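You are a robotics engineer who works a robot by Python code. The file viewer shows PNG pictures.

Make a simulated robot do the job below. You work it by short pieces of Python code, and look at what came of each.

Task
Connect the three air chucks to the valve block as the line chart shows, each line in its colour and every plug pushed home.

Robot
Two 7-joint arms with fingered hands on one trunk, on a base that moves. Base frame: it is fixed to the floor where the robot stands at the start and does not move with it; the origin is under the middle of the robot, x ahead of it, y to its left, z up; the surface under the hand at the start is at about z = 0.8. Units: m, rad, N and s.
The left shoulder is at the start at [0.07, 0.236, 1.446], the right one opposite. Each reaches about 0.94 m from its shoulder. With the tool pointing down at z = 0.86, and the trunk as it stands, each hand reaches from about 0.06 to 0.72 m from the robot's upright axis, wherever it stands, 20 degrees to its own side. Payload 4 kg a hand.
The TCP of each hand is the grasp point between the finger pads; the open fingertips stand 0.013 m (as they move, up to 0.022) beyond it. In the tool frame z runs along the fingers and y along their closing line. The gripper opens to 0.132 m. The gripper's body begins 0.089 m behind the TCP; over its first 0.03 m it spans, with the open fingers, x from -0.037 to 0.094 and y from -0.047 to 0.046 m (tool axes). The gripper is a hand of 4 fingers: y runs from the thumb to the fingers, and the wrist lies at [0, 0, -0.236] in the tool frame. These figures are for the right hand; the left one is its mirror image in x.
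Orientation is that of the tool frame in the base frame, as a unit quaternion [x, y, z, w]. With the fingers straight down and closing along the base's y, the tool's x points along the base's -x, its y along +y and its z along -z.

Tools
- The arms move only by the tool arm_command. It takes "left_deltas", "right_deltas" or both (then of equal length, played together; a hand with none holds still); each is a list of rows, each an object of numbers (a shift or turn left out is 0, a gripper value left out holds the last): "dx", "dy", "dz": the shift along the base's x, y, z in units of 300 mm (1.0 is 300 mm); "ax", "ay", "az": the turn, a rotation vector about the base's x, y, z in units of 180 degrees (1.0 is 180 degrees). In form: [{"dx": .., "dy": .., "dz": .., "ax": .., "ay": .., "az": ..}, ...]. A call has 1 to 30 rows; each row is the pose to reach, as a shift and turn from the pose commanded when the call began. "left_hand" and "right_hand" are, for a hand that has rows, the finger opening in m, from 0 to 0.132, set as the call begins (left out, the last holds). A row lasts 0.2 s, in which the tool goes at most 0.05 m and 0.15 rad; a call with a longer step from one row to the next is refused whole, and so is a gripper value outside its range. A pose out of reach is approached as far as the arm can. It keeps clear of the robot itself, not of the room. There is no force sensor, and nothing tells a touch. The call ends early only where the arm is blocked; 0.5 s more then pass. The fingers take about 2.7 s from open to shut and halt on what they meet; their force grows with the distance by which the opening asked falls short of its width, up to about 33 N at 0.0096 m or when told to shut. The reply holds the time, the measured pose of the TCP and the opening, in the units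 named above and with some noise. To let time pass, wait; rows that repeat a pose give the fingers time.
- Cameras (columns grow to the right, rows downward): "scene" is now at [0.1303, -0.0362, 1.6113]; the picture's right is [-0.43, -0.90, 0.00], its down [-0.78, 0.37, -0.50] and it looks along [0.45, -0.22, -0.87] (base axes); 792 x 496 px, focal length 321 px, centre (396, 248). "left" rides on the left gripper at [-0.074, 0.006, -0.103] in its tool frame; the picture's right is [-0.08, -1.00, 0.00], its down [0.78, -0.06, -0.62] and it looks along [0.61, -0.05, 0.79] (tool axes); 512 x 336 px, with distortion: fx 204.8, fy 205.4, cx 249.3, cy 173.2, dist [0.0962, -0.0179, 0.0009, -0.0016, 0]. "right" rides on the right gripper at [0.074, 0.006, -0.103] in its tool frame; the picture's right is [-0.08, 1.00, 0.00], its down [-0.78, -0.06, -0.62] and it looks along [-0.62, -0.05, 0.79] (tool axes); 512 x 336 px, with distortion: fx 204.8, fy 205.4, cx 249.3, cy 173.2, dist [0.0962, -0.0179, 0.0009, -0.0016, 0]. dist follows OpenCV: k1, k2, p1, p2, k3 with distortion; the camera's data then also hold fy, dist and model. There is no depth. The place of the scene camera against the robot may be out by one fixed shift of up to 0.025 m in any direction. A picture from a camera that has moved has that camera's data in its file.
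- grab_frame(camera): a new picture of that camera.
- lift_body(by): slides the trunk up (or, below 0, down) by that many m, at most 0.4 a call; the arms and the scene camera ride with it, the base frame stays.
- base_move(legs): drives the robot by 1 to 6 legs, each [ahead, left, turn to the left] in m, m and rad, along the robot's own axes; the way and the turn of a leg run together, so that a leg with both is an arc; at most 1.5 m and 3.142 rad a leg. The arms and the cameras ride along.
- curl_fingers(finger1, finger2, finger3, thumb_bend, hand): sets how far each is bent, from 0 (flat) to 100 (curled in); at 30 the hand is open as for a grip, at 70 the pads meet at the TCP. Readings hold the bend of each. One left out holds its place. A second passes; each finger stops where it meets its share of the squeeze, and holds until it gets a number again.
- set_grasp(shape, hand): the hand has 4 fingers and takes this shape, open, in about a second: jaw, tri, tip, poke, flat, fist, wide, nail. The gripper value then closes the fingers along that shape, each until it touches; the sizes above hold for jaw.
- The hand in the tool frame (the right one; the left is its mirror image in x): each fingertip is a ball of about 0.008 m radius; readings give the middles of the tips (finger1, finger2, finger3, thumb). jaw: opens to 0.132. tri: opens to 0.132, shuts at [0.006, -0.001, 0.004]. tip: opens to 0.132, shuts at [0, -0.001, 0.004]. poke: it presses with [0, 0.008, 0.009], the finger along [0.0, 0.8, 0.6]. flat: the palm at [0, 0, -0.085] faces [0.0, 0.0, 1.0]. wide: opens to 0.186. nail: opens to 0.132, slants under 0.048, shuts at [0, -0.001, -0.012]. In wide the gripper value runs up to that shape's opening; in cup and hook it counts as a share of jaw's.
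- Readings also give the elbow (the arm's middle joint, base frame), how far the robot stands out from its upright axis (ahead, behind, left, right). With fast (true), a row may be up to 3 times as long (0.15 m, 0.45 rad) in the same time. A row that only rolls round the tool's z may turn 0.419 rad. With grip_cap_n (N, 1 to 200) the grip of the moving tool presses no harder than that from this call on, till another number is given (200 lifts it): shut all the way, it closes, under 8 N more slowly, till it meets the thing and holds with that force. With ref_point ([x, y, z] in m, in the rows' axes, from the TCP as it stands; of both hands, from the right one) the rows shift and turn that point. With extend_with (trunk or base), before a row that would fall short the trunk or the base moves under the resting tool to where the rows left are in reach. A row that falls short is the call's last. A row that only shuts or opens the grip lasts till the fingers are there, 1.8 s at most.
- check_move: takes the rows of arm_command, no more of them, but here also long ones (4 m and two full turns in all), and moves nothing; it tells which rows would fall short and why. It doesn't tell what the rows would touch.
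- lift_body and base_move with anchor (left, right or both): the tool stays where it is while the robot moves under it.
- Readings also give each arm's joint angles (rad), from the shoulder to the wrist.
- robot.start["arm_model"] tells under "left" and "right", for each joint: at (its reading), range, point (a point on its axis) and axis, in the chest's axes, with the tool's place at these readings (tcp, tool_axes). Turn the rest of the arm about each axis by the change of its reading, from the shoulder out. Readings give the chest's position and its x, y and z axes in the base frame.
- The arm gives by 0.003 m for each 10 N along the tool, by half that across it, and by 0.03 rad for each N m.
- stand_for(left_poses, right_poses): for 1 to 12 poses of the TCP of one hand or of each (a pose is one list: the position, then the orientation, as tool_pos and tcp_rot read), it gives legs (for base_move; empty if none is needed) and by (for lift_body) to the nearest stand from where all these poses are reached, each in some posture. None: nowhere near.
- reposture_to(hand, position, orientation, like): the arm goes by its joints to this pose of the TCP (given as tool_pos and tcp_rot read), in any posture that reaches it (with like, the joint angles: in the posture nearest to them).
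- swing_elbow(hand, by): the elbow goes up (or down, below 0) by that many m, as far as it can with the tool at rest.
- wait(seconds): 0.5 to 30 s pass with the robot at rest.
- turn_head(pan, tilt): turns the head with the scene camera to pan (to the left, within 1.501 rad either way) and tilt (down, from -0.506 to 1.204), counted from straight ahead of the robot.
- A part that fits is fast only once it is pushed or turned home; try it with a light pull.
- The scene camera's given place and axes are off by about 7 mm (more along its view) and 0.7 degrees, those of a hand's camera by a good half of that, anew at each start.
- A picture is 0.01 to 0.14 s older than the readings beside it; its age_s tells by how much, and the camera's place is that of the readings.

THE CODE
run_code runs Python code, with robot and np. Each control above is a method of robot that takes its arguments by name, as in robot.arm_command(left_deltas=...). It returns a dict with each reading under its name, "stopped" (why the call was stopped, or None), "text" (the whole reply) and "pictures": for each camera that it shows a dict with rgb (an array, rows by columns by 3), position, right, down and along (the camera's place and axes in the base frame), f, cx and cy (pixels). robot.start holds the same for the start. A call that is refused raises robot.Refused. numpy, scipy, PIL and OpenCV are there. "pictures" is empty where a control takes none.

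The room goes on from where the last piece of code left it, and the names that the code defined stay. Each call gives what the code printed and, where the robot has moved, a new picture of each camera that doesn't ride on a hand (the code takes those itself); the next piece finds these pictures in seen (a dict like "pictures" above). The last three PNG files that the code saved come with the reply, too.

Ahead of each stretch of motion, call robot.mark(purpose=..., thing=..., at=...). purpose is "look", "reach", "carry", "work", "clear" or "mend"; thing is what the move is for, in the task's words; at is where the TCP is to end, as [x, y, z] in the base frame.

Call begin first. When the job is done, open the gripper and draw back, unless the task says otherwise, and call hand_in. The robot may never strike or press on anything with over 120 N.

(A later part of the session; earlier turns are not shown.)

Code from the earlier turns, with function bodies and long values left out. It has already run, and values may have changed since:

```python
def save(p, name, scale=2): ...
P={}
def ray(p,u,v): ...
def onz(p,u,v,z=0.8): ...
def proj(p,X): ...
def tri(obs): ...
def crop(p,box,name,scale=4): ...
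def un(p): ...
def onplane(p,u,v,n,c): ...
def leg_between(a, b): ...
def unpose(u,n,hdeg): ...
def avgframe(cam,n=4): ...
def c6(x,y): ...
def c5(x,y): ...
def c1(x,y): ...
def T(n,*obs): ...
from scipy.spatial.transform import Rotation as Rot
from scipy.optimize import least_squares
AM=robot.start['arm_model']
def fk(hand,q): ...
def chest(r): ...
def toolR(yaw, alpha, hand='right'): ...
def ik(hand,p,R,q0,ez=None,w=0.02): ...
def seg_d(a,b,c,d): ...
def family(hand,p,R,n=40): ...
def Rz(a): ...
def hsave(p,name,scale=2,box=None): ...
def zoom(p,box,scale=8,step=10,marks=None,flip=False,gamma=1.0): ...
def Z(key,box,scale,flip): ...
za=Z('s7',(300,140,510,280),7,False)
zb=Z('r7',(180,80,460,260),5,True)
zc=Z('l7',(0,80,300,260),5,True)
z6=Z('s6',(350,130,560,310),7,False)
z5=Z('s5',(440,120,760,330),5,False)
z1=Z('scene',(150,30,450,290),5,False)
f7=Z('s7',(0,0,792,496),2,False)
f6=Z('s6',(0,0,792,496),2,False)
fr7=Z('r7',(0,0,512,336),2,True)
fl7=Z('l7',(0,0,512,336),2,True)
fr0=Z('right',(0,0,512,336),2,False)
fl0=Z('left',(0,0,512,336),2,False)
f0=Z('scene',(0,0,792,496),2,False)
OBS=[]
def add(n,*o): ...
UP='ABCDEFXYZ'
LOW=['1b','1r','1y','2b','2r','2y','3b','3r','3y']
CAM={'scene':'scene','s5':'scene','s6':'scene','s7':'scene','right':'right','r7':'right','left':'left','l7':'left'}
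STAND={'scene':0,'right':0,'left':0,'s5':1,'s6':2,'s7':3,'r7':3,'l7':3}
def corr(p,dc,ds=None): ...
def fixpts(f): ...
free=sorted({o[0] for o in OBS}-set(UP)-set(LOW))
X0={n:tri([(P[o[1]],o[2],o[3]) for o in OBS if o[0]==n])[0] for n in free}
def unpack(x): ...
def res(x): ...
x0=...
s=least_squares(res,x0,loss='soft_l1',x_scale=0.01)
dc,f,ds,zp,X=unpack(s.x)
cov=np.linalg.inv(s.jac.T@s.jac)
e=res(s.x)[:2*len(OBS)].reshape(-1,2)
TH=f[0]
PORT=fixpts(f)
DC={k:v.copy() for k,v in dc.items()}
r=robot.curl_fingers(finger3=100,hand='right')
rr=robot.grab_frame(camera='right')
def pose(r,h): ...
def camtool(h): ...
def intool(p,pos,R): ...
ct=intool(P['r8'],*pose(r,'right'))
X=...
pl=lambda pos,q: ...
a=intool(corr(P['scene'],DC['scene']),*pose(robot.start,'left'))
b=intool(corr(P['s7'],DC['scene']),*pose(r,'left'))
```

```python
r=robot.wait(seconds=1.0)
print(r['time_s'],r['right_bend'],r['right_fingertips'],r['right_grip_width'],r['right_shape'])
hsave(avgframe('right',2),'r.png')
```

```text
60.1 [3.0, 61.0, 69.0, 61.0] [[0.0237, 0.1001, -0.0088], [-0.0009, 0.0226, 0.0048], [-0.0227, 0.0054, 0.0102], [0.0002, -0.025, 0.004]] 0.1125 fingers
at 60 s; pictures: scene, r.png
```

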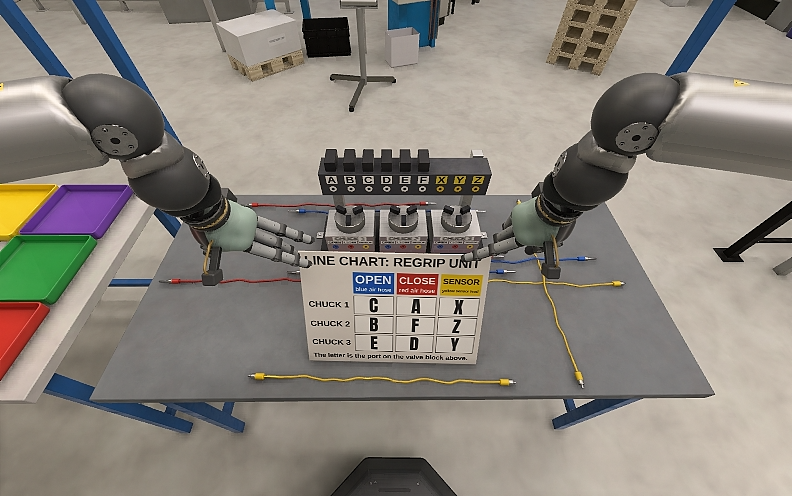

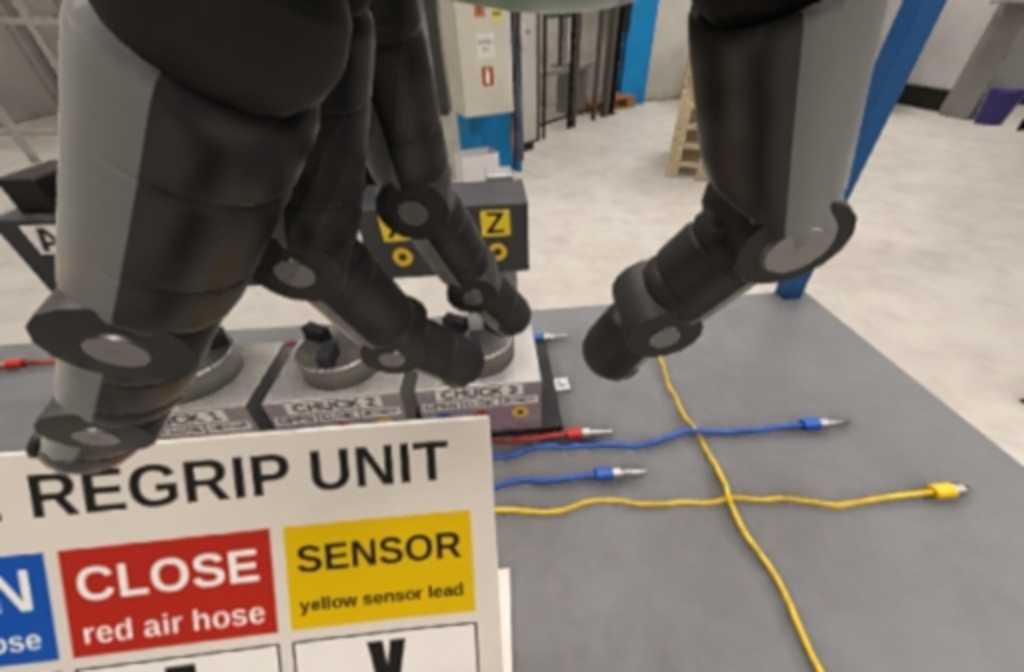

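```python
r=robot.wait(seconds=1.3)
print(r['time_s'],r['right_bend'],r['right_fingertips'],r['right_grip_width'],r['right_shape'])
P['r9']=avgframe('right',2); hsave(P['r9'],'r.png',3)
```

```text
61.4 [3.0, 61.0, 81.0, 61.0] [[0.0228, 0.0998, -0.0096], [-0.0009, 0.0226, 0.0048], [-0.0229, -0.0138, -0.006], [0.0002, -0.025, 0.004]] 0.1131 fingers
at 61 s; pictures: scene, r.png
```

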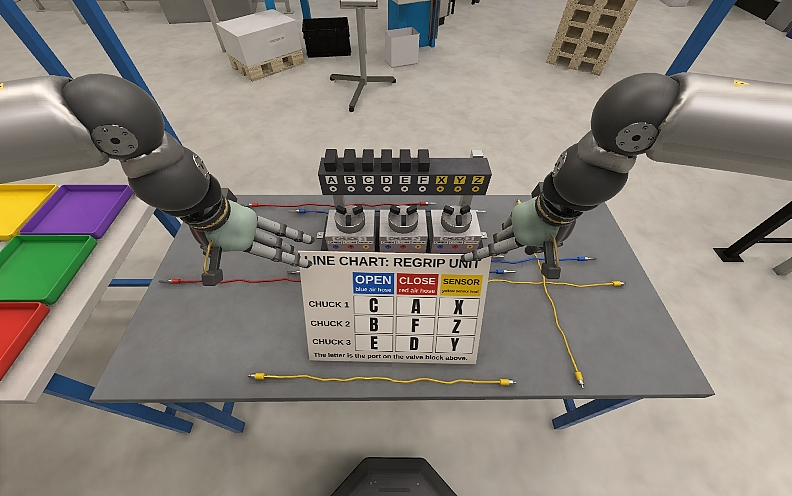

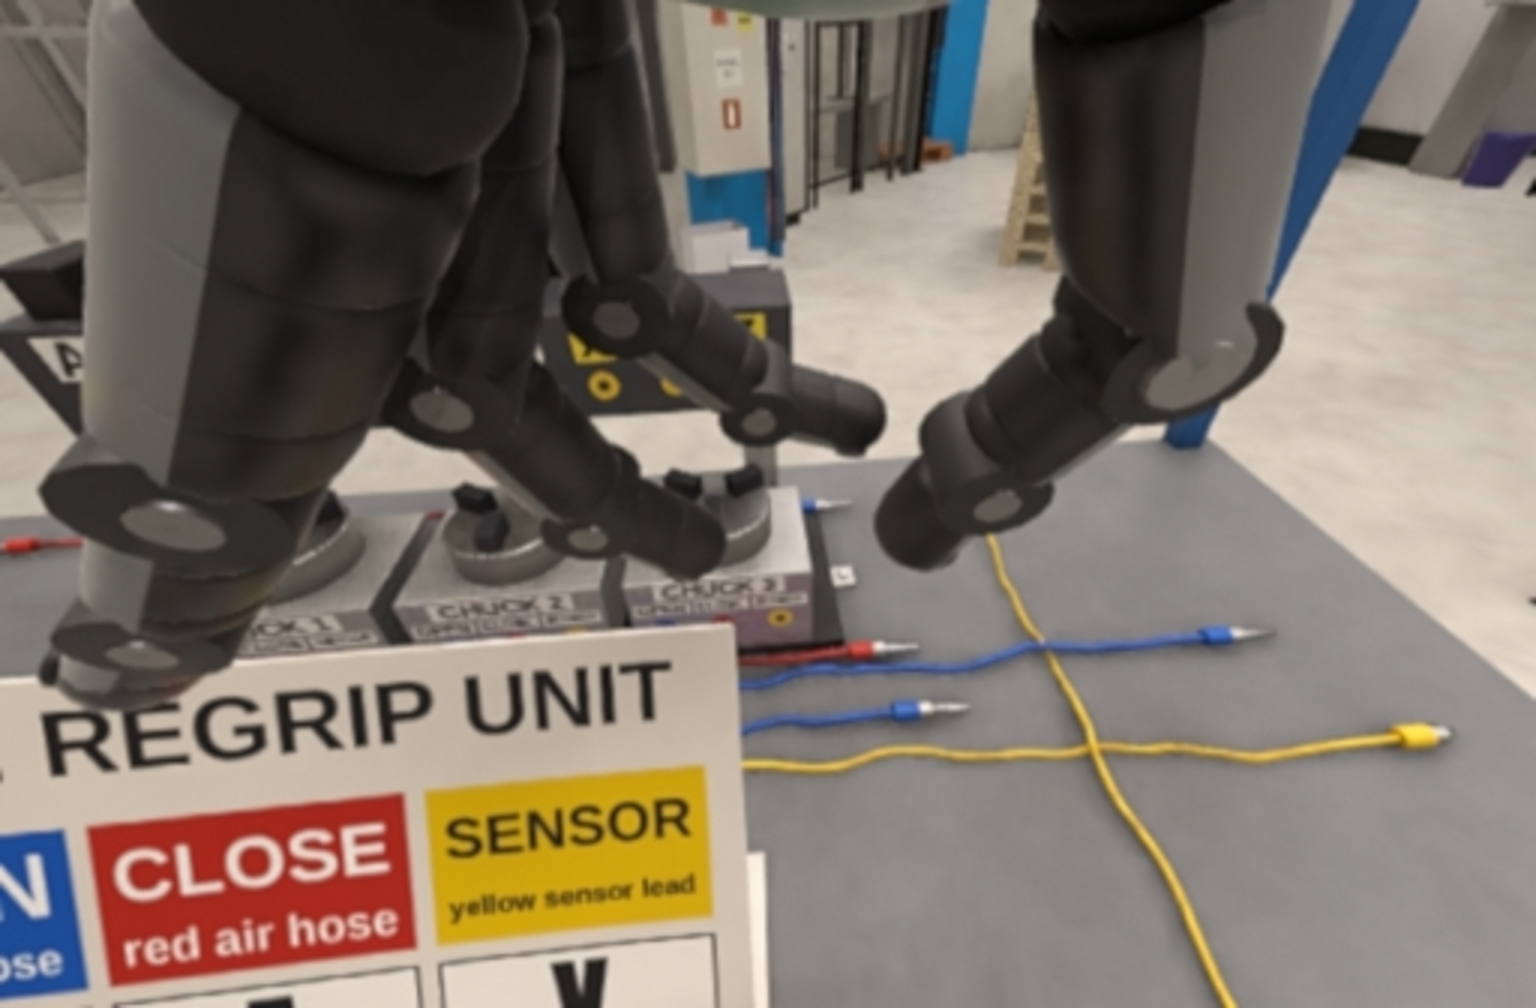

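```python
p=corr(P['left'],DC['left'])
for z in [0.15,0.2,0.25,0.3]:
    print(z,[onz(p,u/2,v/2,z)[:2] for u,v in [(415,228),(610,238),(520,172),(467,307),(550,310)]])
for x in [0.0,0.05,0.1]: print(x,[onplane(p,u/2,v/2,np.array([1,0,0.]),x) for u,v in [(438,565),(588,565),(467,307)]])
# gussets from the views from behind
C={k:corr(P[k],DC[CAM[k]],ds[STAND[k]] if STAND[k]<3 else None) for k in CAM}
def T2(n,*o):
    X,e=tri([(C[k],u,v) for k,u,v in o]); print(n,un(X),np.round(e,4)); return X
T2('gusset R top',z5(572,235),z1(868,228))
T2('gusset L top',z5(768,182),z1(1222,375))
print('gusset R foot',un(onz(C['s5'],*z5(553,465)[1:],0.803)),'L foot',un(onz(C['scene'],*z1(1180,672)[1:],0.803)),un(onz(C['right'],439/2,484/2,0.803)),un(onz(C['right'],561/2,565/2,0.803)))
print('base corners',un(onz(C['s5'],*z5(497,497)[1:],0.802)),un(onz(C['right'],396/2,443/2,0.802)),un(onz(C['right'],598/2,581/2,0.802)))
print('R3R',un(onz(C['right'],527/2,495/2,0.807)))
# wrist size
cp,cR=chest(r); _,_,pts=fk('left',r['left_joint angles']); w=cR@pts[5]+cp; w5=cR@pts[4]+cp
s7=C['s7']; print(proj(s7,w)*2,proj(s7,w5)*2,(w-s7['position'])@s7['along'])
for X,Y in [(270,375),(395,310),(300,410),(245,320),(128,190),(200,150),(327,245)]:
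    o,d=ray(s7,X/2,Y/2); print(X,Y,np.linalg.norm(np.cross(w-o,d)),np.linalg.norm(np.cross(w5-o,d)))
```

```text
0.15 [array([0.1029, 0.2645]), array([ 0.117 , -0.2724]), array([ 0.2688, -0.0046]), array([-0.1388,  0.1161]), array([-0.1291, -0.1449])]
0.2 [array([0.1241, 0.2557]), array([ 0.1375, -0.2565]), array([ 0.2823, -0.001 ]), array([-0.1065,  0.1141]), array([-0.0973, -0.1349])]
0.25 [array([0.1453, 0.2469]), array([ 0.158 , -0.2406]), array([0.2959, 0.0025]), array([-0.0742,  0.1121]), array([-0.0654, -0.1249])]
0.3 [array([0.1664, 0.2381]), array([ 0.1786, -0.2247]), array([0.3095, 0.0061]), array([-0.0419,  0.1102]), array([-0.0335, -0.1148])]
0.0 [array([0.    , 0.1066, 0.9823]), array([ 0.    , -0.0918,  0.9749]), array([0.    , 0.1076, 0.3648])]
0.05 [array([0.05  , 0.1036, 1.0049]), array([ 0.05  , -0.0771,  0.9982]), array([0.05  , 0.1045, 0.4422])]
0.1 [array([0.1   , 0.1007, 1.0276]), array([ 0.1   , -0.0625,  1.0214]), array([0.1   , 0.1015, 0.5196])]
gusset R top [ 0.7081 -0.8376  1.0076] [0.0028 0.0028]
gusset L top [ 0.4566 -0.8229  1.0053] [0.0013 0.0013]
gusset R foot [ 0.7103 -0.7719  0.803 ] L foot [ 0.4645 -0.7802  0.803 ] [ 0.4495 -0.7694  0.803 ] [ 0.7031 -0.7804  0.803 ]
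base corners [ 0.7949 -0.7626  0.802 ] [ 0.3677 -0.7498  0.802 ] [ 0.7802 -0.7686  0.802 ]
R3R [ 0.5323 -0.7022  0.807 ]
[[336.4617 351.1264]] [[225.5026 234.1855]] 0.37114816723274713
270 375 0.03436693977908869 0.066003191767006
395 310 0.03965407367820231 0.07252242939428949
300 410 0.038927404119641774 0.0851131274362975
245 320 0.041593683019713584 0.03912890765895288
128 190 0.10366438191733486 0.03341497653646353
200 150 0.10564161636356686 0.03513370193217023
327 245 0.05762687641206741 0.03904308009907629
at 61 s; pictures: none, as the robot has not moved
```

```python
from scipy.interpolate import PchipInterpolator
# work frame W: x along the bench, y towards the fixture
WF=dict(th=TH,t=np.zeros(3))
def toW(p): return Rz(-WF['th'])@(np.asarray(p)-WF['t'])
def toB(p): return Rz(WF['th'])@np.asarray(p)+WF['t']
def poseW(h,rr=None):
    p,R=pose(rr or r,h); return toW(p),Rz(-WF['th'])@R
def camW(p):
    q=dict(p); q['position']=toW(p['position'])
    for k in ['right','down','along']: q[k]=Rz(-WF['th'])@p[k]
    return q
def baseW():
    x=r['robot x, y, heading']; cp,cR=chest(r)
    return np.array([*toW(cp-cR@[0.005,0,0])[:2],(np.arctan2(cR[1,0],cR[0,0])-WF['th']+np.pi)%(2*np.pi)-np.pi])
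def drive(*poses):
    global r
    c=baseW(); L=[]
    for u,n,h in poses:
        b=np.array([u,n,np.radians(h)]); L.append(leg_between(c,b)); c=b
    r=robot.base_move(legs=L); print('base',baseW(),r['stopped'])
print(baseW())
robot.mark(purpose="reach",thing="red air hose",at=toB([0.35,-0.7,1.15]).tolist())
drive((0.616,-1.2,90))
print(poseW('left')[0],poseW('right')[0])
r=robot.turn_head(pan=0,tilt=1.05)
P['s10']=avgframe('scene',4); P['r10']=avgframe('right',4); P['l10']=avgframe('left',4)
hsave(P['r10'],'r.png'); hsave(P['l10'],'l.png'); zoom(P['s10'],(130,130,680,400),3,step=50).save('a.png')
```

```text
[ 0.5845 -1.3643  1.555 ]
base [ 0.6154 -1.1957  1.5705] None
[ 0.3482 -0.6917  1.1489] [ 0.8371 -0.6739  1.1486]
at 65 s; pictures: scene, r.png, l.png, a.png
```

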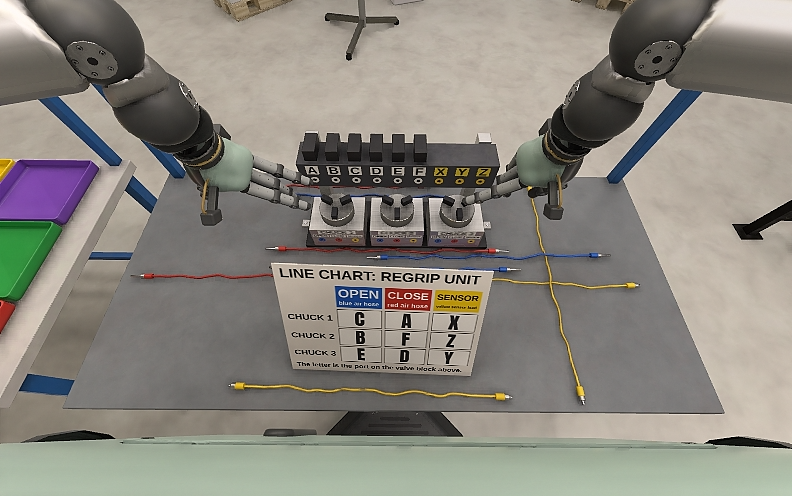

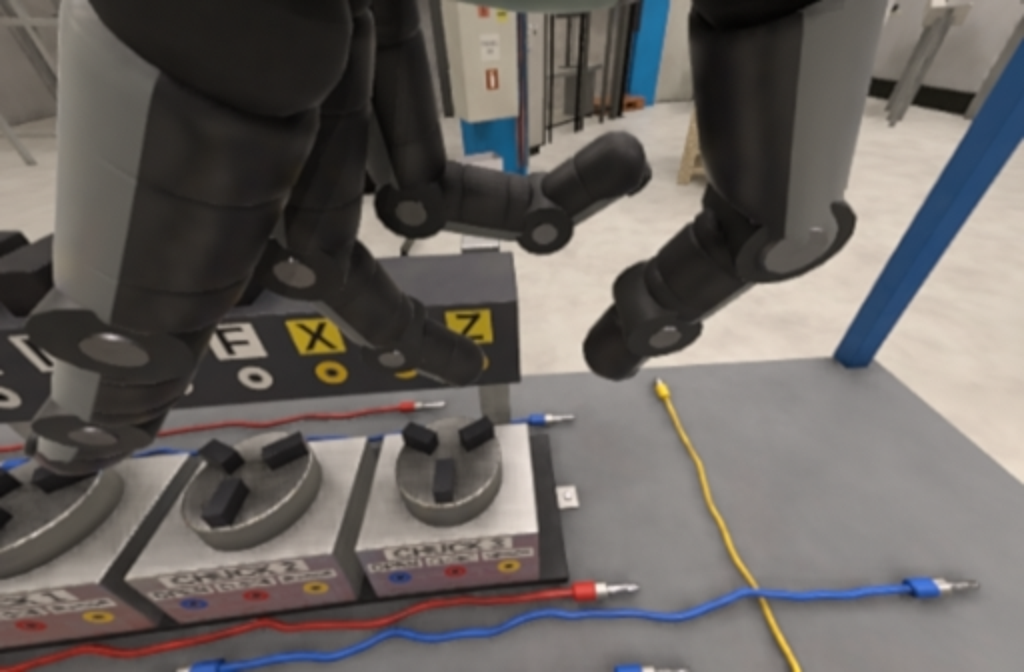

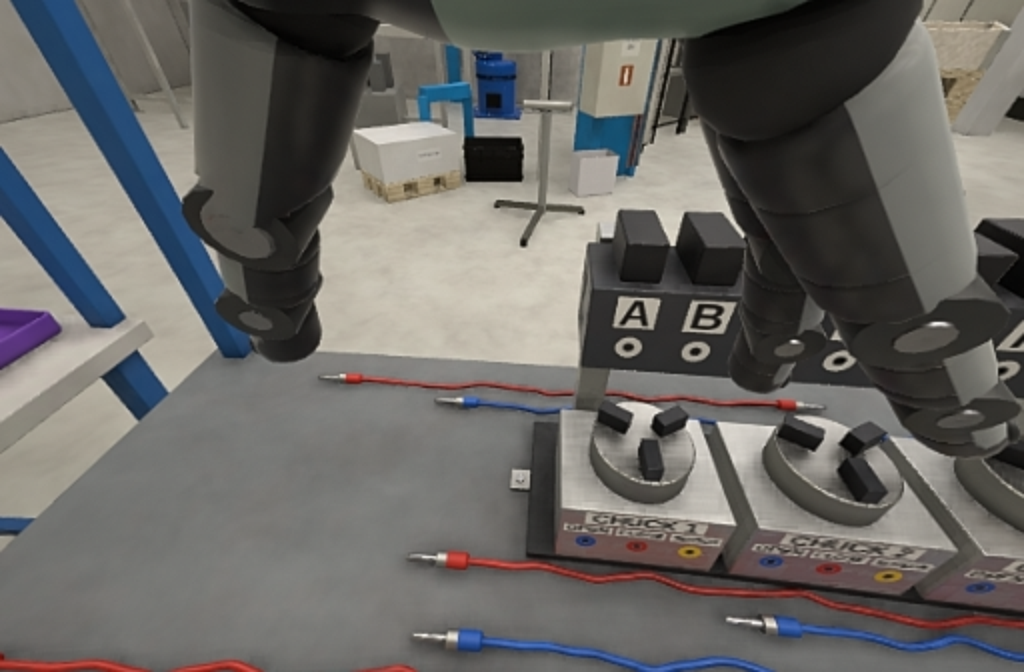

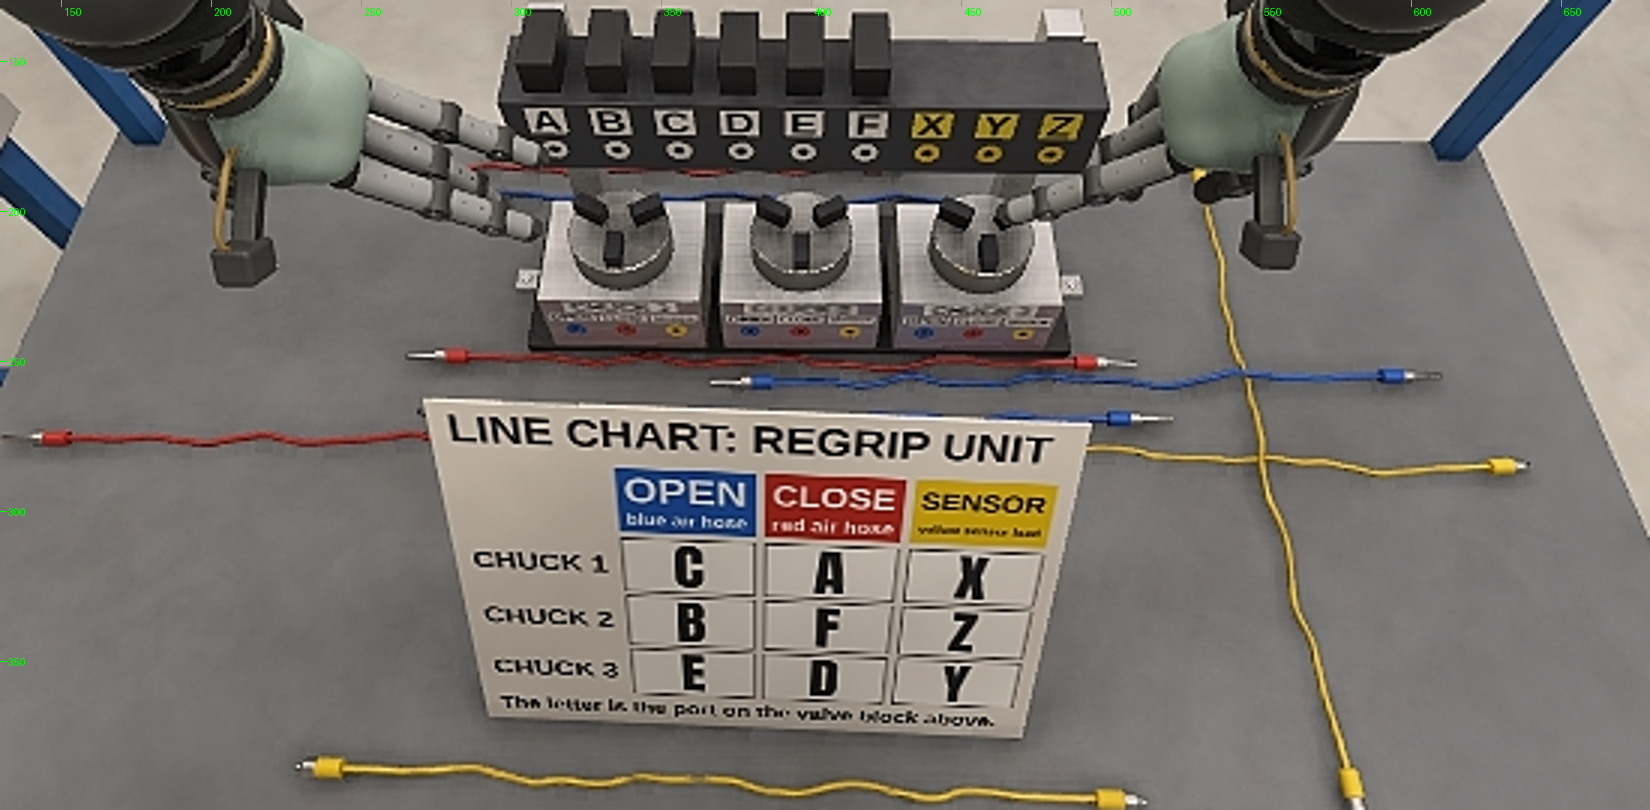

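```python
from scipy.ndimage import map_coordinates, gaussian_filter
from scipy.optimize import minimize
ps=[robot.grab_frame(camera='left')['pictures']['left'] for i in range(5)]
print(np.std([q['position'] for q in ps],0),np.std([q['along'] for q in ps],0))
def samp(img,uv):
    return np.stack([map_coordinates(img[...,c],[uv[:,1],uv[:,0]],order=1,mode='nearest') for c in range(3)],1)
def findring(cam,X,search=0.006,rmax=0.0115,maskfun=None):
    # cam and X in frame W; the face is the plane y = X[1]
    img=gaussian_filter(cam['rgb'].astype(float),(0.5,0.5,0))
    rs=np.arange(0.001,rmax,0.0008); an=np.linspace(0,2*np.pi,32,endpoint=False)
    off=np.stack([np.outer(rs,np.cos(an)),np.zeros((len(rs),32)),np.outer(rs,np.sin(an))],2).reshape(-1,3)
    def cost(d):
        uv=proj(cam,X+[d[0],0,d[1]]+off); v=samp(img,uv).reshape(len(rs),32,3)
        w=np.ones((len(rs),32,1)) if maskfun is None else maskfun(uv).reshape(len(rs),32,1)*1.0+1e-9
        m=(v*w).sum(1,keepdims=True)/w.sum(1,keepdims=True); M=(v*w).sum((0,1))/w.sum()
        return ((v-m)**2*w).sum()/(((v-M)**2*w).sum()+1e-9)
    g=np.arange(-search,search+1e-9,0.001)
    best=min(((cost((a,b)),a,b) for a in g for b in g))
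    s=minimize(lambda d:cost(d/1000),np.array(best[1:])*1000,method='Nelder-Mead',options=dict(xatol=0.01,fatol=1e-5,initial_simplex=np.array(best[1:])*1000+np.array([[0,0],[.5,0],[0,.5]])))
    Y=X+[s.x[0]/1000,0,s.x[1]/1000]
    return proj(cam,Y)[0],s.x,s.fun
PW={n:toW(v) for n,v in PORT.items()}
VIEWS={}
def addview(key,camname,stand,names,search=0.006,thr=0.3):
    c=camW(corr(P[key],DC[camname])); o={}
    for n in names:
        uv,d,q=findring(c,PW[n],search)
        print(n,np.round(d,1),round(q,2),end=' | ')
        if q<thr: o[n]=uv
    print(); VIEWS[key]=dict(cam=camname,stand=stand,obs=o)
addview('l10','left',4,['A','B','D','1b','1r','1y','2b','2r','2y','3b'],0.008)
addview('r10','right',4,['F','X','1r','1y','2b','2r','2y','3b','3r','3y'],0.008)
addview('s10','scene',4,list('BCDEFXYZ')+LOW,0.008,0.45)
addview('l7','left',3,['A','B','C','1b'])
addview('r7','right',3,['F','X','Y','Z','3y'])
addview('s7','scene',3,list(UP)+LOW,thr=0.45)
```

```text
[0. 0. 0.] [0. 0. 0.]
A [-2.2  1.2] 0.01 | B [-2.3  1.2] 0.01 | D [-3.  1.] 0.07 | 1b [-2.8  3. ] 0.04 | 1r [-3.2  2.8] 0.07 | 1y [-3.5  3.1] 0.05 | 2b [-4.5  3.7] 0.07 | 2r [-5.2  3.6] 0.07 | 2y [-6.   3.8] 0.06 | 3b [-7.5  4.1] 0.09 | 
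F [0. 1.] 0.02 | X [-0.2  1.2] 0.02 | 1r [-0.6 -1.6] 0.09 | 1y [-0.8 -1.5] 0.15 | 2b [-0.7 -0.8] 0.1 | 2r [-0.4 -1. ] 0.08 | 2y [-0.5 -1.3] 0.11 | 3b [-0.1 -1.1] 0.04 | 3r [ 0.2 -1.1] 0.06 | 3y [ 0.1 -1.1] 0.1 | 
B [-0.4 -1.9] 0.03 | C [-0.3 -1.6] 0.03 | D [-0.1 -1.7] 0.03 | E [ 0.  -1.6] 0.04 | F [ 0.2 -1.5] 0.03 | X [ 0.2 -1.2] 0.05 | Y [ 0.3 -1.1] 0.04 | Z [ 0.4 -1. ] 0.04 | 1b [-0.5 -1. ] 0.11 | 1r [ 0.1 -2. ] 0.14 | 1y [-0.2 -2.9] 0.17 | 2b [ 0.4 -2.1] 0.06 | 2r [ 0.6 -1.7] 0.04 | 2y [ 0.3 -0.9] 0.07 | 3b [ 0.7 -1.6] 0.09 | 3r [ 0.3 -1.8] 0.05 | 3y [ 0.4 -1.9] 0.06 | 
A [0.1 0.1] 0.01 | B [0.2 0.1] 0.01 | C [ 0.2 -0. ] 0.01 | 1b [-0.  -0.2] 0.02 | 
F [ 0.2 -0.2] 0.02 | X [ 0.  -0.1] 0.02 | Y [-0.2 -0. ] 0.01 | Z [-0.3 -0. ] 0.01 | 3y [-0.3 -0.4] 0.06 | 
A [ 0.1 -0.8] 0.05 | B [ 0.  -0.7] 0.03 | C [-0.1 -0.6] 0.04 | D [ 0.2 -0.4] 0.04 | E [ 0.2 -0.4] 0.04 | F [ 0.3 -0.2] 0.04 | X [ 0.3 -0.2] 0.05 | Y [ 0.2 -0.1] 0.05 | Z [ 0.5 -0.1] 0.05 | 1b [ 0.5 -0. ] 0.09 | 1r [0.9 0.5] 0.08 | 1y [ 0.4 -0.4] 0.11 | 2b [0.4 0.1] 0.12 | 2r [0.2 0.6] 0.08 | 2y [0.3 0. ] 0.08 | 3b [0.7 0.7] 0.07 | 3r [0.3 0.5] 0.07 | 3y [0.2 0.4] 0.07 |
at 65 s; pictures: none, as the robot has not moved
```

```python
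WF0=dict(th=TH,t=np.zeros(3))
def fixW(f):
    nu,zu,sp,zl,cp_,pp=f; o={}
    for i,n in enumerate(UP): o[n]=np.array([0.616+(i-4)*sp,nu,zu])
    for i,n in enumerate(LOW): o[n]=np.array([0.616+(i//3-1)*cp_+(i%3-1)*pp,-0.610,zl])
    return o
def standWF(s):
    th=WF0['th']+s[2]; c=np.array([0.616,-0.61,0]); return dict(th=th,t=Rz(WF0['th'])@(c+[s[0],s[1],0])-Rz(th)@c)
def camW2(p,wf):
    q=dict(p); Rm=Rz(-wf['th']); q['position']=Rm@(p['position']-wf['t'])
    for k in ['right','down','along']: q[k]=Rm@p[k]
    return q
FX=np.array([-0.5596,1.0354,0.048,0.8453,0.16,0.046]); ST={3:np.zeros(3),4:np.zeros(3)}; CUR=4
TIPOBS=[]   # (hand, point in tool frame, pixel)
def nomcam(h):
    s=1 if h=='right' else -1
    R=np.array([[-0.0775*s*s,-0.785*s,-0.615*s],[0.997*s,-0.0612,-0.0472],[0,-0.6165,0.7873]]); R[0,0]=-0.0775
    return dict(position=np.array([0.074*s,0.006,-0.103]),right=R[:,0],down=R[:,1],along=R[:,2],f=204.8,fy=205.4,cx=249.3,cy=173.2,dist=np.array([0.0962,-0.0179,0.0009,-0.0016,0]))
def BA(verbose=True):
    global FX,PW,WF
    sk=sorted(ST); vs=[(k,v) for k,v in VIEWS.items() if len(v['obs'])]
    Wh={}
    for k,v in vs:
        X=np.array([PW[n] for n in v['obs']]); c=camW2(corr(P[k],DC[v['cam']]),standWF(ST[v['stand']])); b=proj(c,X).ravel()
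        J=np.stack([(proj(corr(c,np.eye(6)[i]*1e-4),X).ravel()-b)/1e-4 for i in range(6)],1)
        S=np.diag(np.array([.0005]*3+[.0015]*3)**2) if v['cam']!='scene' else np.diag(np.array([.002]*3+[.003]*3)**2)
        Wh[k]=np.linalg.inv(np.linalg.cholesky(0.15**2*np.eye(len(b))+J@S@J.T))
    def res(x):
        dc=dict(scene=x[0:6],right=x[6:12],left=x[12:18]); pts=fixW(x[18:24]); st=dict(zip(sk,x[24:].reshape(-1,3))); e=[]
        for k,v in vs:
            c=camW2(corr(P[k],dc[v['cam']]),standWF(st[v['stand']]))
            e+=list(Wh[k]@(proj(c,np.array([pts[n] for n in v['obs']]))-np.array(list(v['obs'].values()))).ravel())
        for h,X,uv,sg in TIPOBS: e+=list((proj(corr(nomcam(h),dc[h]),X)[0]-uv)/sg)
        e+=list(dc['scene']/([.015]*3+[.012]*3))+list(dc['right']/([.003,.003,.005]+[.005]*3))+list(dc['left']/([.003,.003,.005]+[.005]*3))
        e+=list(st[sk[0]]/0.02)
        for a,b in zip(sk,sk[1:]): e+=list((st[b]-st[a])/0.004)
        return np.array(e)
    x0=np.concatenate([DC['scene'],DC['right'],DC['left'],FX,np.ravel([ST[k] for k in sk])])
    s=least_squares(res,x0,loss='soft_l1',x_scale=0.01,max_nfev=15)
    x=s.x; DC.update(scene=x[0:6],right=x[6:12],left=x[12:18]); FX=x[18:24]; PW=fixW(FX); ST.update(zip(sk,x[24:].reshape(-1,3))); WF=standWF(ST[CUR])
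    sd=np.sqrt(np.diag(np.linalg.inv(s.jac.T@s.jac)))
    if verbose:
        for i,k in enumerate(['scene','right','left']): print(k,np.round(DC[k]*1000,1),'+-',np.round(sd[6*i:6*i+6]*1000,1))
        print('FX',FX,np.round(sd[18:24]*1000,1))
    print('stand',np.round(ST[CUR]*1000,1),'rms',round(float(res(x).std()),2))
BA(); print(ST)
print({k:v for k,v in intool(P['l10'],*pose(r,'left')).items() if k in('position','right','down','along')},nomcam('left'))
hsave(P['r10'],'r.png',8,(180,130,320,200)); hsave(P['l10'],'l.png',5,(100,125,400,200))
```

```text
scene [ -7.2  -5.    0.4 -13.9   5.5 -10. ] +- [3.3 4.  5.5 4.8 3.4 3.8]
right [-0.1 -0.5  2.7 -5.8  0.1  0.1] +- [2.8 2.3 4.4 3.7 3.2 2.5]
left [-0.2  0.3 -3.9  1.2 -2.3 -1.6] +- [2.8 2.2 4.4 3.5 3.4 2.5]
FX [-0.56    1.0336  0.0481  0.8433  0.1604  0.0461] [0.9 3.9 0.4 5.  1.3 0.4]
stand [-2.5  7.  -0.2] rms 0.46
{3: array([-0.0016,  0.0069,  0.0006]), 4: array([-0.0025,  0.007 , -0.0002])}
{'position': array([-0.0744,  0.0063, -0.1025]), 'right': array([-0.0767, -0.997 , -0.0011]), 'down': array([ 0.7842, -0.0595, -0.6176]), 'along': array([ 0.6157, -0.0483,  0.7865])} {'position': array([-0.074,  0.006, -0.103]), 'right': array([-0.0775, -0.997 ,  0.    ]), 'down': array([ 0.785 , -0.0612, -0.6165]), 'along': array([ 0.615 , -0.0472,  0.7873]), 'f': 204.8, 'fy': 205.4, 'cx': 249.3, 'cy': 173.2, 'dist': array([ 0.0962, -0.0179,  0.0009, -0.0016,  0.    ])}
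at 65 s; pictures: r.png, l.png
```

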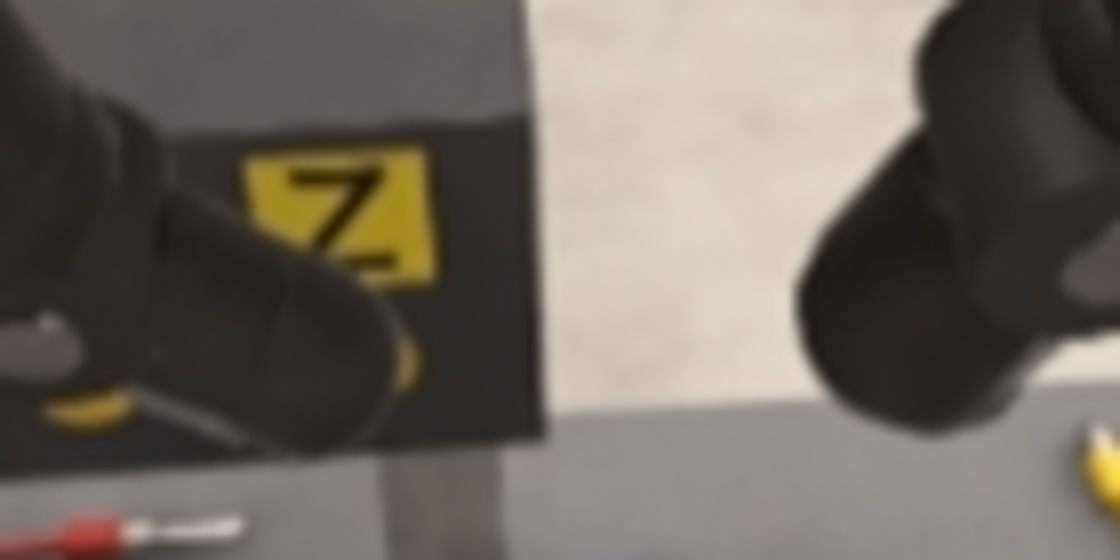

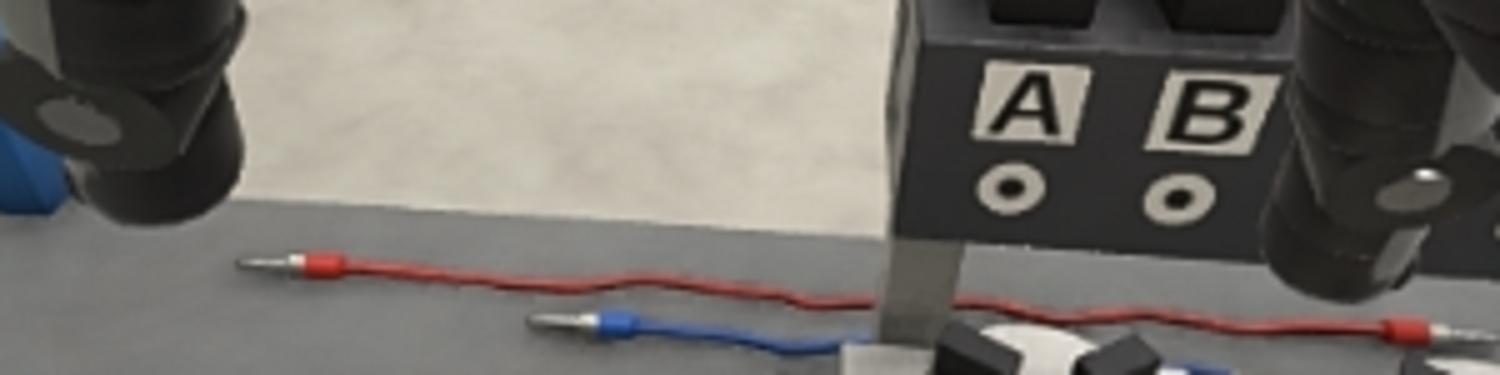

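```python
zr=Z('r10',(180,130,320,200),8,True); zl=Z('l10',(100,125,400,200),5,True)
TIPOBS[:]=[('right',np.array([0.0002,-0.025,0.004]),np.array(zr(915,318)[1:]),0.8),('right',np.array([-0.0005,0.0226,0.0048]),np.array(zr(305,357)[1:]),0.8),
 ('left',np.array([0.0002,-0.0755,0.004]),np.array(zl(157,143)[1:]),1.0),('left',np.array([0.0002,0.074,0.005]),np.array(zl(1340,228)[1:]),1.0)]
BA()
D=np.radians
PINCH=np.array([0,-0.0008,0.0045])
def Rx(a): return Rot.from_euler('x',a).as_matrix()
def handR(h,yaw,al=12,roll=0,psi=6):
    s=1 if h=='right' else -1
    return Rz(D(yaw))@Rx(s*D(roll))@Rz(s*D(psi))@toolR(0,D(al),h)
def hand_spheres(h,w=0.024):
    S=[]
    def chain(pts,name):
        for a,b in zip(pts,pts[1:]):
            for t in np.linspace(0,1,4): S.append((*(np.array(a)*(1-t)+np.array(b)*t),name))
    d=(w-0.029)/2
    chain([(0,-0.025-d,0.004,.009),(0,-0.039-.8*d,-0.013,.011),(0,-0.057-.5*d,-0.043,.013),(0,-0.04,-0.09,.018)],'thumb')
    chain([(0,0.0226+d,0.005,.008),(0,0.036+.8*d,-0.012,.010),(0,0.046+.4*d,-0.045,.012),(0,0.033,-0.085,.012)],'f2')
    for x,n in [(0.023,'f1'),(-0.023,'f3')]:
        chain([(x,0.101,-0.010,.008),(x,0.084,-0.026,.010),(x,0.06,-0.052,.012),(x,0.033,-0.085,.012)],n)
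    for x in(-.018,.018):
        for y in(-.026,.026):
            for z in(-.108,-.125): S.append((x,y,z,.022,'palm'))
    chain([(0.04,0.006,-0.12,.012),(0.079,0.006,-0.107,.018)],'cam')
    chain([(-0.047,0.003,-0.12,.014),(-0.047,0.003,-0.16,.014)],'box')
    chain([(0,0,-.14,.04),(0,0,-.236,.042)],'wrist')
    A=np.array([s_[:4] for s_ in S],float)
    if h=='left': A[:,0]*=-1
    return A,[s_[4] for s_ in S]
def box(n,lo,hi): return (n,(np.array(lo)+hi)/2,(np.array(hi)-lo)/2,np.eye(3))
def env():
    E=[box('table',[-0.127,-1.035,0.77],[1.37,-0.32,0.7995]),box('plate',[0.36,-0.612,0.8],[0.872,-0.455,0.808]),box('blocks',[0.384,-0.61,0.8],[0.848,-0.505,0.897]),
       box('bar',[0.392,-0.56,1.008],[0.84,-0.505,1.089]),box('solenoids',[0.41,-0.553,1.089],[0.68,-0.505,1.122]),
       box('postL',[0.405,-0.505,0.8],[0.435,-0.475,1.095]),box('postR',[0.797,-0.505,0.8],[0.827,-0.475,1.095]),
       box('sign',[-0.13,-0.37,1.41],[1.37,-0.33,1.56]),box('upL',[-0.135,-0.365,0.8],[-0.085,-0.32,2]),box('upR',[1.325,-0.365,0.8],[1.375,-0.32,2]),
       box('bench2',[-2.5,-1.06,0.8],[-0.22,-0.3,0.96]),box('chartbase',[0.37,-0.95,0.8],[0.80,-0.76,0.803])]
    for u in(0.456,0.616,0.776): E.append(box('chuck',[u-.041,-0.598,0.897],[u+.041,-0.515,0.94]))
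    Rc=Rz(D(-1.4))@Rx(D(-29.7)); E.append(('chart',np.array([0.587,-0.874,0.932]),np.array([0.213,0.003,0.153]),Rc))
    for u,n in((0.457,-0.828),(0.710,-0.834)): E.append(('gusset',np.array([u,n,0.895]),np.array([0.003,0.028,0.107]),Rz(D(-1.4))@Rx(D(16))))
    return E
ENV=env()
def clear(Cs,rad,names,skip=()):
    out=[]
    for n,c,hs,Rb in ENV:
        if n in skip: continue
        q=np.abs((Cs-c)@Rb)-hs; d=np.linalg.norm(np.maximum(q,0),axis=1)+np.minimum(q.max(1),0)-rad
        i=d.argmin(); out.append((d[i],n,names[i]))
    return out
def ik_step(h,p,R,q):
    rg=np.array(AM[h]['range']); q=q.copy()
    for it in range(25):
        pp,RR,pts=fk(h,q); e=np.r_[p-pp,Rot.from_matrix(R@RR.T).as_rotvec()*0.2]
        if np.linalg.norm(e)<2e-4: break
        J=np.zeros((6,7))
        for i in range(7):
            dq=q.copy(); dq[i]+=1e-4; p2,R2,_=fk(h,dq); J[:,i]=np.r_[p2-pp,Rot.from_matrix(R2@RR.T).as_rotvec()*0.2]/1e-4
        free_=np.ones(7)
        for k in range(3):
            Jf=J*free_; dq=Jf.T@np.linalg.solve(Jf@Jf.T+1e-4*np.eye(6),e)
            bad=((q+dq<rg[:,0]+.03)|(q+dq>rg[:,1]-.03))&(free_>0)
            if not bad.any(): break
            free_[bad]=0
        q=np.clip(q+dq*min(1,0.3/max(np.abs(dq).max(),1e-9)),rg[:,0]+.03,rg[:,1]-.03)
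    return q,np.linalg.norm(e),pts
def params_now(h):
    # pinch point and (yaw, alpha, roll, psi) of the measured pose, with psi=6
    p,R=poseW(h); g=HP.get(h,np.array([90,12,0,6.]))
    s=least_squares(lambda a:Rot.from_matrix(handR(h,a[0],a[1],a[2],g[3])@R.T).as_rotvec(),g[:3])
    return np.r_[p+R@PINCH,s.x,g[3]]
HP={}
def path(h,wps,speed=1.0,start=None):
    # wps: rows of (u,n,z,yaw,alpha,roll[,psi]) of the pinch point
    a=params_now(h) if start is None else np.array(start,float)
    Wp=np.array([a]+[list(w)+[6]*(7-len(w)) for w in wps],float)
    c=[max(np.linalg.norm(b[:3]-a_[:3])/0.042,Rot.from_matrix(handR(h,*b[3:])@handR(h,*a_[3:]).T).magnitude()/0.125,abs(b[3]-a_[3])/7.2,1e-3) for a_,b in zip(Wp,Wp[1:])]
    s=np.r_[0,np.cumsum(c)]; f=PchipInterpolator(s,Wp) if len(Wp)>2 else (lambda t:Wp[0]+np.outer(t/s[-1],Wp[1]-Wp[0]))
    t=np.linspace(0,s[-1],600); X=f(t); Rs=Rot.from_matrix([handR(h,*x[3:]) for x in X])
    dc_=np.maximum(np.linalg.norm(np.diff(X[:,:3],axis=0),axis=1)/0.045,(Rs[1:]*Rs[:-1].inv()).magnitude()/0.135); cs=np.r_[0,np.cumsum(dc_)]
    n=max(2,int(np.ceil(cs[-1]/speed+1.3))); w=np.ones(n); w[0]=0.55; w[-1]=0.35
    if n>3: w[-2]=0.8
    X=f(np.interp(np.cumsum(w)/w.sum()*cs[-1],cs,t)); X[-1]=Wp[-1]
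    return X
def rows_for(h,X):
    p0,R0=poseW(h); rows=[]; Rw=Rz(WF['th'])
    for x in X:
        R=handR(h,*x[3:]); d=Rw@(x[:3]-R@PINCH-p0)/0.3; a=Rw@Rot.from_matrix(R@R0.T).as_rotvec()/np.pi
        rows.append(dict(zip(['dx','dy','dz','ax','ay','az'],map(float,np.r_[d,a]))))
    return rows
def check(h,X,w=0.024,skip=(),show=4):
    A,names=hand_spheres(h,w); q=np.array(r[h+'_joint angles']); cp,cR=chest(r); best={}; emax=0
    o='left' if h=='right' else 'right'; po,Ro=poseW(o); Ao,_=hand_spheres(o); Co=Ao[:,:3]@Ro.T+po
    for i,x in enumerate(X):
        R=handR(h,*x[3:]); p=x[:3]-R@PINCH
        q,e,pts=ik_step(h,cR.T@(toB(p)-cp),cR.T@Rz(WF['th'])@R,q); emax=max(emax,e)
        pw=np.array([toW(cR@k+cp) for k in pts]); arm=np.array([pw[3]*(1-t)+pw[4]*t for t in np.linspace(0,1,10)]+[(pw[4]+pw[5])/2])
        Cs=np.vstack([A[:,:3]@R.T+p,arm]); rad=np.r_[A[:,3],[0.043]*11]
        res_=clear(Cs,rad,names+['forearm']*11,skip)+[((np.linalg.norm(Cs[:,None]-Co[None],axis=2)-rad[:,None]-Ao[None,:,3]).min(),'otherhand','')]
        for d,n,part in res_:
            if n not in best or d<best[n][0]: best[n]=(d,part,i)
    print('rows',len(X),'ikerr',round(emax,4),'q',np.round(q,2),'elb',np.round(pw[3],2),'|',', '.join(f"{n}:{v[1]}@{v[2]} {v[0]*1000:.0f}" for n,v in sorted(best.items(),key=lambda a:a[1][0])[:show]))
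    return best
def go(h,X,opening=None,**kw):
    global r
    for i in range(0,len(X),30):
        a={h+'_deltas':rows_for(h,X[i:i+30])}
        if opening is not None and i==0: a[h+'_hand']=opening
        r=robot.arm_command(**a,**kw)
        HP[h]=X[min(i+29,len(X)-1)][3:].copy(); e=params_now(h)-X[min(i+29,len(X)-1)]
        note=r['text'].split('head pan, tilt')[1].split('\n',1)[1:] 
        if r['stopped'] or np.linalg.norm(e[:3])>0.01: print('STOP',r['stopped'],note); break
    print(f"t={r['time_s']}",h,np.round(params_now(h),4),'err mm',np.round(e[:3]*1000,1),'w',r[h+'_grip_width'],'elb',np.round(toW(r[h+'_elbow']),2),'q',np.round(r[h+'_joint angles'],2),note)
def mark(purpose,thing,x): robot.mark(purpose=purpose,thing=thing,at=toB(x[:3]).tolist())
def shot(h,key=None,n=3):
    p=avgframe(h,n)
    if key: P[key]=p
    return camW(corr(p,DC[h]))
print(params_now('left'),params_now('right'))
X=path('left',[(0.47,-0.665,1.12,30,12,0),(0.51,-0.668,1.02,0,12,0),(0.515,-0.69,0.93,0,12,0),(0.52,-0.705,0.865,0,12,0)])
b=check('left',X,0.03); print(robot.check_move(left_deltas=rows_for('left',X))['text'])
```

```text
scene [ -6.5  -6.1   4.7 -13.7   3.5 -13. ] +- [2.5 3.4 2.1 4.7 3.2 3.2]
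right [ 1.8  1.2  5.2 -4.7  2.6 -2.7] +- [0.7 0.6 1.4 3.7 2.9 2.1]
left [-1.1 -0.5 -2.5  0.5 -0.3 -3.9] +- [0.7 0.7 0.8 3.4 2.8 2.1]
FX [-0.5602  1.034   0.0479  0.8448  0.1595  0.0459] [0.7 1.3 0.1 2.  0.5 0.2]
stand [-3.5  7.8  3.5] rms 0.52
[ 0.3503 -0.6981  1.1451 95.5761 14.7326  0.1316  6.    ] [ 0.8389 -0.6828  1.1429 83.8829 14.7704  0.2441  6.    ]
rows 18 ikerr 0.0 q [ 1.31  0.43 -2.07  1.42 -0.77 -0.02 -0.68] elb [ 0.26 -0.82  1.35] | gusset:f1@17 13, chart:f3@12 16, blocks:thumb@17 27, chuck:thumb@15 33
every row is in reach
left fingertips at the last pose, as now bent (base frame): [[0.861, -0.356, 0.876], [0.869, -0.317, 0.864], [0.9, -0.333, 0.885], [0.792, -0.188, 0.865]]
at 65 s; pictures: scene
```

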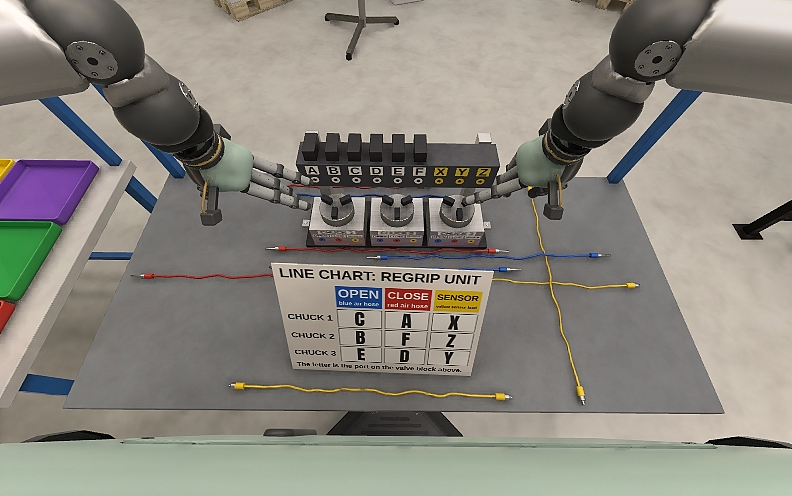

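```python
def CW(k):
    v=VIEWS.get(k); cam=v['cam']; return camW2(corr(P[k],DC[cam]),standWF(ST[v['stand']]))
def TW(*o):
    return tri([(CW(k),u,v) for k,u,v in o])
zs10=Z('s10',(130,130,680,400),3,False)
print(TW(f7(597,501),zc(468,581),zs10(424,398)),TW(za(1335,800),zb(968,658),zs10(1091,423)))
X=path('left',[(0.47,-0.668,1.12,30,12,0),(0.515,-0.672,1.02,0,12,0),(0.522,-0.692,0.93,0,12,0),(0.525,-0.705,0.87,0,12,0)])
b=check('left',X,0.03)
mark('reach','red air hose plug',X[-1]); go('left',X,0.028)
c=shot('left','l11'); hsave(P['l11'],'l.png',3)
```

```text
(array([ 0.3778, -0.7889,  1.0616]), [0.0025496048134846286, 0.001891496412662516, 0.0007512983214192781]) (array([ 0.7953, -0.8032,  1.0664]), [0.0022235819936315933, 0.0008979487750779441, 0.0013762958721967135])
rows 18 ikerr 0.0 q [ 1.31  0.42 -2.06  1.43 -0.78 -0.03 -0.67] elb [ 0.27 -0.82  1.35] | chart:f3@12 12, gusset:f1@17 18, blocks:thumb@17 30, chuck:thumb@15 38
t=69.3 left [ 0.5257 -0.7061  0.8688 -0.1314 12.0828 -0.1555  6.    ] err mm [ 0.7 -1.1 -1.2] w 0.0291 elb [ 0.27 -0.82  1.35] q [ 1.33  0.43 -2.09  1.46 -0.76 -0.04 -0.65] []
at 69 s; pictures: scene, l.png
```

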